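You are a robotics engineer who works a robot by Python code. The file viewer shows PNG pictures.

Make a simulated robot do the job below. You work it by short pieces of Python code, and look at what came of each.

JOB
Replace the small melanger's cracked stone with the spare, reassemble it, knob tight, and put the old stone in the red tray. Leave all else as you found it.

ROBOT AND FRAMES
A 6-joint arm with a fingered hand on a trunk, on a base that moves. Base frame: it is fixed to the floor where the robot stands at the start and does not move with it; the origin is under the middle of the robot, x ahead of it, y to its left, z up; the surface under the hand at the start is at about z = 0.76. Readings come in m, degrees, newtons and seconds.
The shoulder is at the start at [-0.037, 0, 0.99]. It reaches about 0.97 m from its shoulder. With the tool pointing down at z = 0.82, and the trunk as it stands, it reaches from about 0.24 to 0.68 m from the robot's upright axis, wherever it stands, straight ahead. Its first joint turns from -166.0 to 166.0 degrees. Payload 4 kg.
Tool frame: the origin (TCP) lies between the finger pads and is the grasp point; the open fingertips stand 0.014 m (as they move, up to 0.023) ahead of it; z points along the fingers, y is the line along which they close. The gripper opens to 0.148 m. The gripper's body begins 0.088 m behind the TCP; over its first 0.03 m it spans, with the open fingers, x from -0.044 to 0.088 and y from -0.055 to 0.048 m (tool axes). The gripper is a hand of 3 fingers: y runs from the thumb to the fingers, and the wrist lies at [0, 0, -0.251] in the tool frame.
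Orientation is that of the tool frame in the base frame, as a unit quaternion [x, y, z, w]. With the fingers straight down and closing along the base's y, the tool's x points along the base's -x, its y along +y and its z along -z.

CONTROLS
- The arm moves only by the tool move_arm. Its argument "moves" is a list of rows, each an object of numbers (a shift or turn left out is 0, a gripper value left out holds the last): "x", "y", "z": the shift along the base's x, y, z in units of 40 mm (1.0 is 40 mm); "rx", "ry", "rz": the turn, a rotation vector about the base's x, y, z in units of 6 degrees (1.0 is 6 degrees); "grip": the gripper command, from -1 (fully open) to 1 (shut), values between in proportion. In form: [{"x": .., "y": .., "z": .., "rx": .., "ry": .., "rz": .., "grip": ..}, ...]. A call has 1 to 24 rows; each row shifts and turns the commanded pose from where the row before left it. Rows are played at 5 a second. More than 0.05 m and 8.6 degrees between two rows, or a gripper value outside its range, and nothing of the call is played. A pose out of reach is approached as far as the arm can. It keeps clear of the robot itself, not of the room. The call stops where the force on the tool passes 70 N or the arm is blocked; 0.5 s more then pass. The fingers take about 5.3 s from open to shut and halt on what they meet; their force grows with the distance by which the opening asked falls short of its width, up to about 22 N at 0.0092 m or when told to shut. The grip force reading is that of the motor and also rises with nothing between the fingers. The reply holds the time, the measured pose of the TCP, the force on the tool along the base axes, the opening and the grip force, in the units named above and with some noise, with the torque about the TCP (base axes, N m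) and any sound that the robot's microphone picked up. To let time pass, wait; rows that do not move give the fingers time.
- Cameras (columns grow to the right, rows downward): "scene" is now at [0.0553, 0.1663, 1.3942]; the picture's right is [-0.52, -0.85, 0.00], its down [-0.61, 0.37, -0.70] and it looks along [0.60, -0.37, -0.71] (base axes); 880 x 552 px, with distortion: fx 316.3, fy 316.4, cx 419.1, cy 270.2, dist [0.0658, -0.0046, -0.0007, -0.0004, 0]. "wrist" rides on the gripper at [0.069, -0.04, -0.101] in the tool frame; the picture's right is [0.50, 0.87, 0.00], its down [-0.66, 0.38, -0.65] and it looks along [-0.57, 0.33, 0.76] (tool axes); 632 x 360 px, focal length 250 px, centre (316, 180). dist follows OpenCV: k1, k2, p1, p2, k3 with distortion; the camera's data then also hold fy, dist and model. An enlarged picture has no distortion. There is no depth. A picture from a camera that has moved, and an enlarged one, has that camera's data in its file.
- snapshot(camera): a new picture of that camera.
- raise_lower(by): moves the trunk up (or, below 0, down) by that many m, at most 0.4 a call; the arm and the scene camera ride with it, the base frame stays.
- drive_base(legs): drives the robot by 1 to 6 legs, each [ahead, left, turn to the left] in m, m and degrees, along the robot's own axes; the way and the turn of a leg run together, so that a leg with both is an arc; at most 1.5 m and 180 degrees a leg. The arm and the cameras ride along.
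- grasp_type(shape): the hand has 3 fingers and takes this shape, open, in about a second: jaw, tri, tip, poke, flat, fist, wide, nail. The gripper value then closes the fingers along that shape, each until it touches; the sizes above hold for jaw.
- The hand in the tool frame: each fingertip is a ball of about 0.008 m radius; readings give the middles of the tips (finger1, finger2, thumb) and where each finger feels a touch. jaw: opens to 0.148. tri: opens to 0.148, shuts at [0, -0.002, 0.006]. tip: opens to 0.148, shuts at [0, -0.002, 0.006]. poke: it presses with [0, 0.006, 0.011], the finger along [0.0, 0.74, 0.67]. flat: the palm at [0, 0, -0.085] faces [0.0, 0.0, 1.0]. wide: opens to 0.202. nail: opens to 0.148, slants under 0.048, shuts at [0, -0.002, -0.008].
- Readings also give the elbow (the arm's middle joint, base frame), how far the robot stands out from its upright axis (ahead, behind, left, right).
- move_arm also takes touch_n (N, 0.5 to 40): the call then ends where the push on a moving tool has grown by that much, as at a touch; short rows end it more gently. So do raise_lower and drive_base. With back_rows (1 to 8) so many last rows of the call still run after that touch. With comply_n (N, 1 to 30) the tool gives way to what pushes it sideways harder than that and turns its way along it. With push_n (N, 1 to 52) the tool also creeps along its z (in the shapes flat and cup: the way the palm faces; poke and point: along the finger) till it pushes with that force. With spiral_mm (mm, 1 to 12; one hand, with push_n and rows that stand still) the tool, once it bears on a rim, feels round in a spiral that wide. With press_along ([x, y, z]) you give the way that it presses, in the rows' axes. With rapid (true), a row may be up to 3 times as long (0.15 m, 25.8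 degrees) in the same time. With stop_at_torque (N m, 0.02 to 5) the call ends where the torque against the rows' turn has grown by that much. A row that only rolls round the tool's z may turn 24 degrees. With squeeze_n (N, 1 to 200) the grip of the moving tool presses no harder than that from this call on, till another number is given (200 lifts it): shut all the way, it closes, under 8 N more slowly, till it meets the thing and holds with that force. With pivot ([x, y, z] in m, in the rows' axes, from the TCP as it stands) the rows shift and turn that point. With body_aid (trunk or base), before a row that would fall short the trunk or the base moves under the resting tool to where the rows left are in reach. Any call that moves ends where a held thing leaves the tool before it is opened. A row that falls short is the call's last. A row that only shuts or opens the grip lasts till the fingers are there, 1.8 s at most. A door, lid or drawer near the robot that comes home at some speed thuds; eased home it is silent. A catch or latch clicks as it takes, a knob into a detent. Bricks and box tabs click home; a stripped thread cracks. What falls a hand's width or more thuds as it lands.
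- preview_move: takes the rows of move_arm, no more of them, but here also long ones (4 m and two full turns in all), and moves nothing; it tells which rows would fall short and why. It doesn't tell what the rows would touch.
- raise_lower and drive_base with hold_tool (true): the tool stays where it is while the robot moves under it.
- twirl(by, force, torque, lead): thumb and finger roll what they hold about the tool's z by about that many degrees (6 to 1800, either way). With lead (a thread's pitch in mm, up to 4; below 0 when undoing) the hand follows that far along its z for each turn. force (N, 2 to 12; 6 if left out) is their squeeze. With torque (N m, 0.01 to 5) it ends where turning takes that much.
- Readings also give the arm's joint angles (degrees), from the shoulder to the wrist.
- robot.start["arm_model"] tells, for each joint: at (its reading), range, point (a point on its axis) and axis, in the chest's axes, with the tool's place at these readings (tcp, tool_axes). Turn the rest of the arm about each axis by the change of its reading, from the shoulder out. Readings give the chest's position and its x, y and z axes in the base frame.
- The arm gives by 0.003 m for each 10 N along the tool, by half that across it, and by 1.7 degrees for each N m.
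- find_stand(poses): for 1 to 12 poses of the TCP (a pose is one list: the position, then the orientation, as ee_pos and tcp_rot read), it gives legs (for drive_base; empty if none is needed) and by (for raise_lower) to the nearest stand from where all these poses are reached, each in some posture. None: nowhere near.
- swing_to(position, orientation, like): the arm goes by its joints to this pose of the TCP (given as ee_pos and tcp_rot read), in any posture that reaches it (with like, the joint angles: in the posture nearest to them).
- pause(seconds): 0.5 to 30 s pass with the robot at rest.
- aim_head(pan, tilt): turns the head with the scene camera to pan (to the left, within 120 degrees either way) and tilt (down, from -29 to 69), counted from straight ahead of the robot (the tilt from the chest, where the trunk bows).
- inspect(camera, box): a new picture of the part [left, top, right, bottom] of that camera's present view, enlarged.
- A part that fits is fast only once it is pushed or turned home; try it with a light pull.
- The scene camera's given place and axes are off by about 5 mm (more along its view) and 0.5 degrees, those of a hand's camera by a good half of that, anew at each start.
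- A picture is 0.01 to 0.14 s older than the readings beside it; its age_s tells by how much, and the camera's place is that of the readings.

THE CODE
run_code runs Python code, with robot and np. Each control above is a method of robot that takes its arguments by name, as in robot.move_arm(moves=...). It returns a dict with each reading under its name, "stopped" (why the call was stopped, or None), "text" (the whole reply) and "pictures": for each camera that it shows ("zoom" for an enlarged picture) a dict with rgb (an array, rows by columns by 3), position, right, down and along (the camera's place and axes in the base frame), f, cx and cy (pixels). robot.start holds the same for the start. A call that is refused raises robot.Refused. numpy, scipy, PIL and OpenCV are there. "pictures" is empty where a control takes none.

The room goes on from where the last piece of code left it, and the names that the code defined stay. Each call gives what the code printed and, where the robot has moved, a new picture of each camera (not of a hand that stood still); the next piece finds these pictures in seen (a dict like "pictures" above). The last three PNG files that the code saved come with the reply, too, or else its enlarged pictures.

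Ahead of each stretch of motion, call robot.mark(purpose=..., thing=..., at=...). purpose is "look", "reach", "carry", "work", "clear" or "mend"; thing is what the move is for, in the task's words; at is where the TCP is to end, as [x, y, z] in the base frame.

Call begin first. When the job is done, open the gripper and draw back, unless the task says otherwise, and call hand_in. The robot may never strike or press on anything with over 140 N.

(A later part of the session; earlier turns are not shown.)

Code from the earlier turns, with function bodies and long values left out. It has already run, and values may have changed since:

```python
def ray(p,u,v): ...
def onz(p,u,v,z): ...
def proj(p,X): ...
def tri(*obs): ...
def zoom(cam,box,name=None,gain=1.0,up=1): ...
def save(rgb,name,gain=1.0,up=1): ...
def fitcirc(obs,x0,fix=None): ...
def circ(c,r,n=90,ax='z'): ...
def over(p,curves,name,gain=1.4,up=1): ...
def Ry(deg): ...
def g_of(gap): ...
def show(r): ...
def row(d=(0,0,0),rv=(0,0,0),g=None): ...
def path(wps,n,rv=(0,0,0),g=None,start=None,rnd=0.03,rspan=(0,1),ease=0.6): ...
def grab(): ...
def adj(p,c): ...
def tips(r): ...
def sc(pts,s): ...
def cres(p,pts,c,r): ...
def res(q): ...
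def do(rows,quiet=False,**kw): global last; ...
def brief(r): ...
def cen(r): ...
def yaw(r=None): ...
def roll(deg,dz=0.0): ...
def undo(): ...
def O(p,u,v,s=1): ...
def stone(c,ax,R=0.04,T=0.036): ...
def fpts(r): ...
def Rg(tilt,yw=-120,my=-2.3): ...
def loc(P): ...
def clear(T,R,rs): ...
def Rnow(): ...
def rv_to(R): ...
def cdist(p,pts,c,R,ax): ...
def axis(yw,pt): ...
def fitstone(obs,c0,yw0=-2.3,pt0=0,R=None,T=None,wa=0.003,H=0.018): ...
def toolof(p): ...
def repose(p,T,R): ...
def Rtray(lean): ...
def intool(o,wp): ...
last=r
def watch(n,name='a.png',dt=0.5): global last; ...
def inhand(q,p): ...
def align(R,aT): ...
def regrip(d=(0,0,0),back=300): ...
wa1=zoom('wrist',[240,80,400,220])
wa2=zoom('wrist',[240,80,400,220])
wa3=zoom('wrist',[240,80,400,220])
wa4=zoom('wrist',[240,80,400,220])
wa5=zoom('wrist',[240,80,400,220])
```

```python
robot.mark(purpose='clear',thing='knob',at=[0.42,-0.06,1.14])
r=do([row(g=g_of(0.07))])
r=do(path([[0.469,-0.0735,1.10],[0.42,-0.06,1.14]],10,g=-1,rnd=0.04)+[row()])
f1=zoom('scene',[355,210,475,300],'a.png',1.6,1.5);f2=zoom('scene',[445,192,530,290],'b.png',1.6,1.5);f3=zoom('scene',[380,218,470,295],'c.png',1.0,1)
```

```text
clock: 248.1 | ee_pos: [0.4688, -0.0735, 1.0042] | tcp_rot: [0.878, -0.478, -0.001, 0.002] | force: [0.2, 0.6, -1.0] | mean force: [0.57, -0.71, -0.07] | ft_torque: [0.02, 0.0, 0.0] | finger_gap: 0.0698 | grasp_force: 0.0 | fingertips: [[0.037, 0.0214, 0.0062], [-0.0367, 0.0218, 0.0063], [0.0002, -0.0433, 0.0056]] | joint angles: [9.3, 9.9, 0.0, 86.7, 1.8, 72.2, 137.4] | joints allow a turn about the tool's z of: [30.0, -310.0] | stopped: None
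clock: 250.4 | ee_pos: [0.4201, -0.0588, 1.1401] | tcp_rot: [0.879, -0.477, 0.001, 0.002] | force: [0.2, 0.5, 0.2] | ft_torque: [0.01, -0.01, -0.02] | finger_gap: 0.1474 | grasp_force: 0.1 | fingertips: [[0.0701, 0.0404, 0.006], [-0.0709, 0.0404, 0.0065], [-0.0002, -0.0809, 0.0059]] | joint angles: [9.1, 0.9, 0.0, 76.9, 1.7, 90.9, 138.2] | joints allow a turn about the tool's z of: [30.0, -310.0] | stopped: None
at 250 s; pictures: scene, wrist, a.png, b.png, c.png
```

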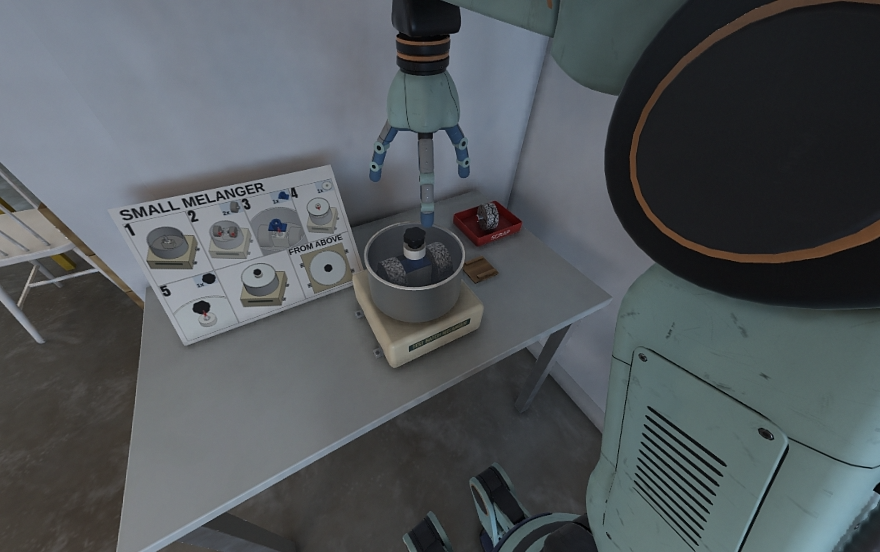

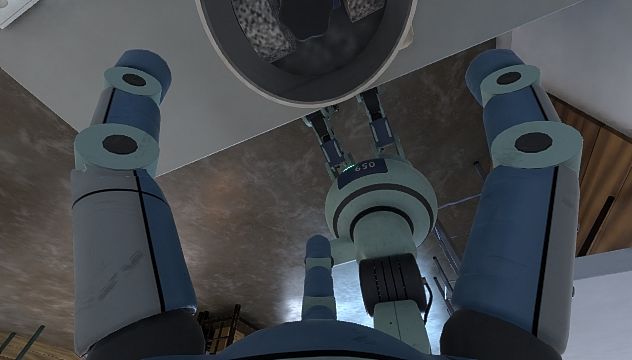

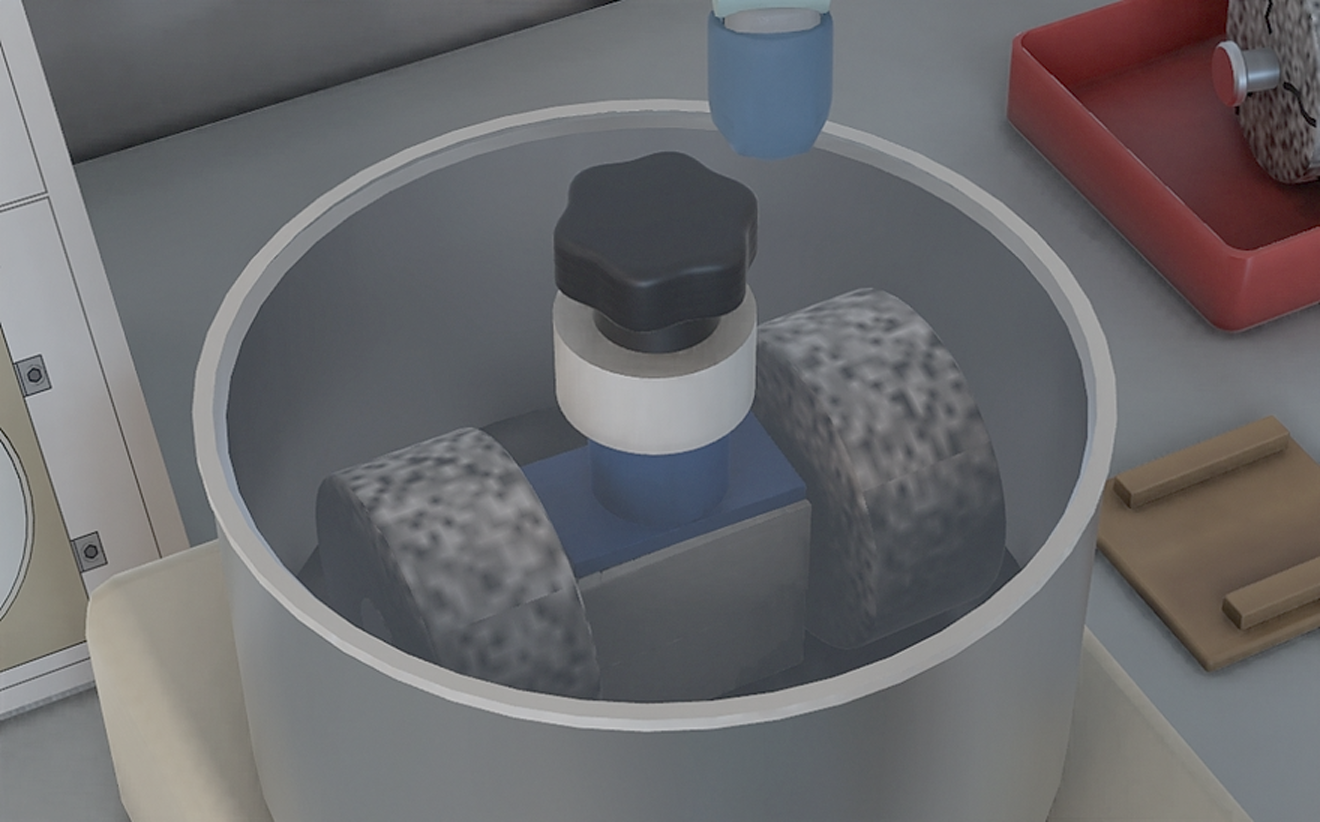

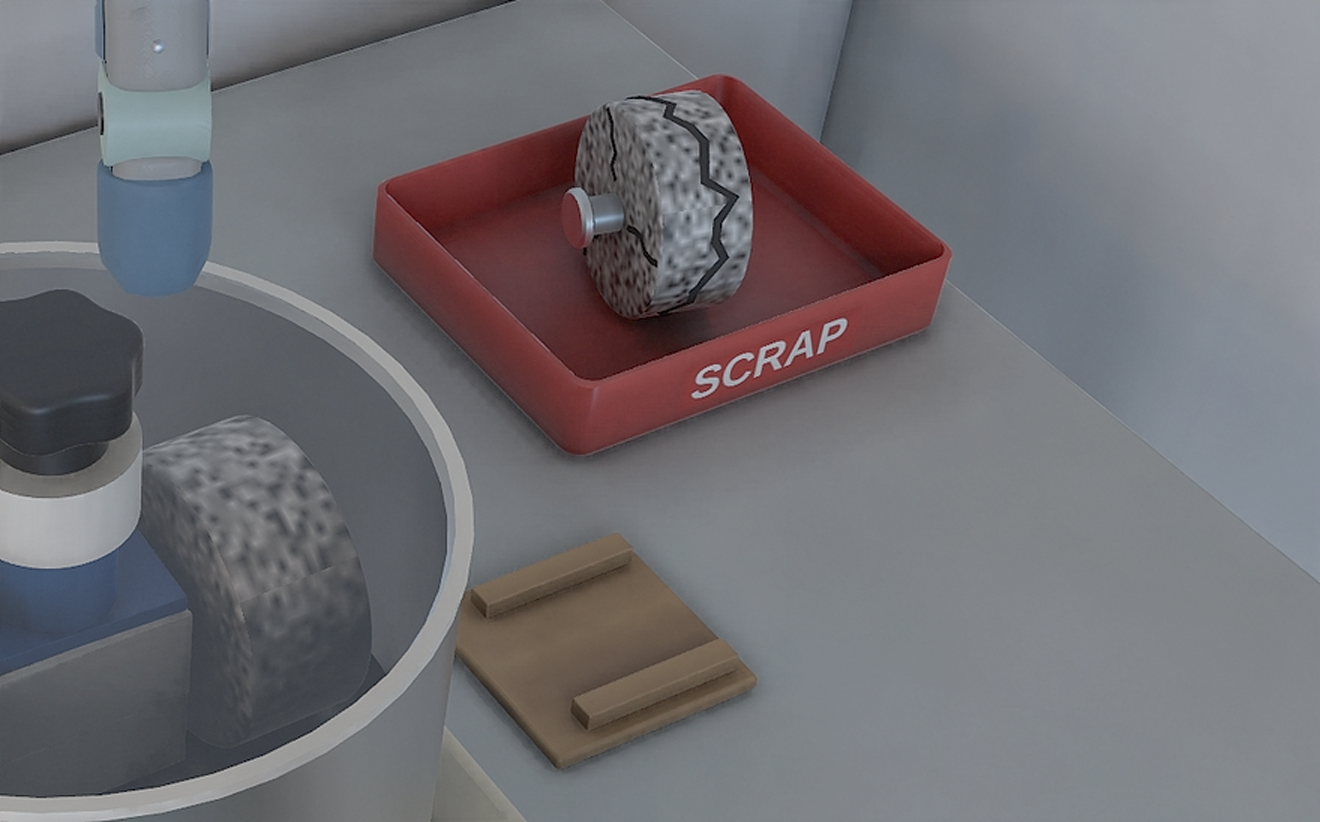

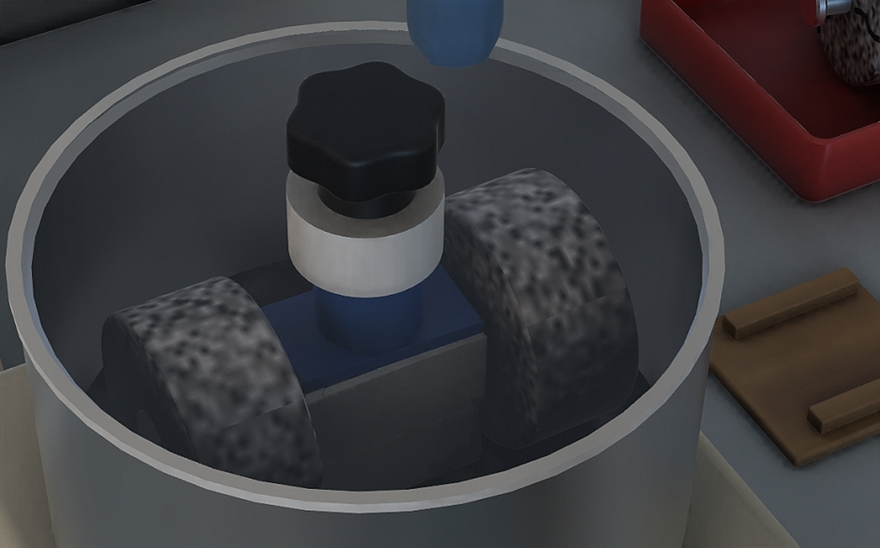

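Request:
hand_in()

```text
Handed in.
```

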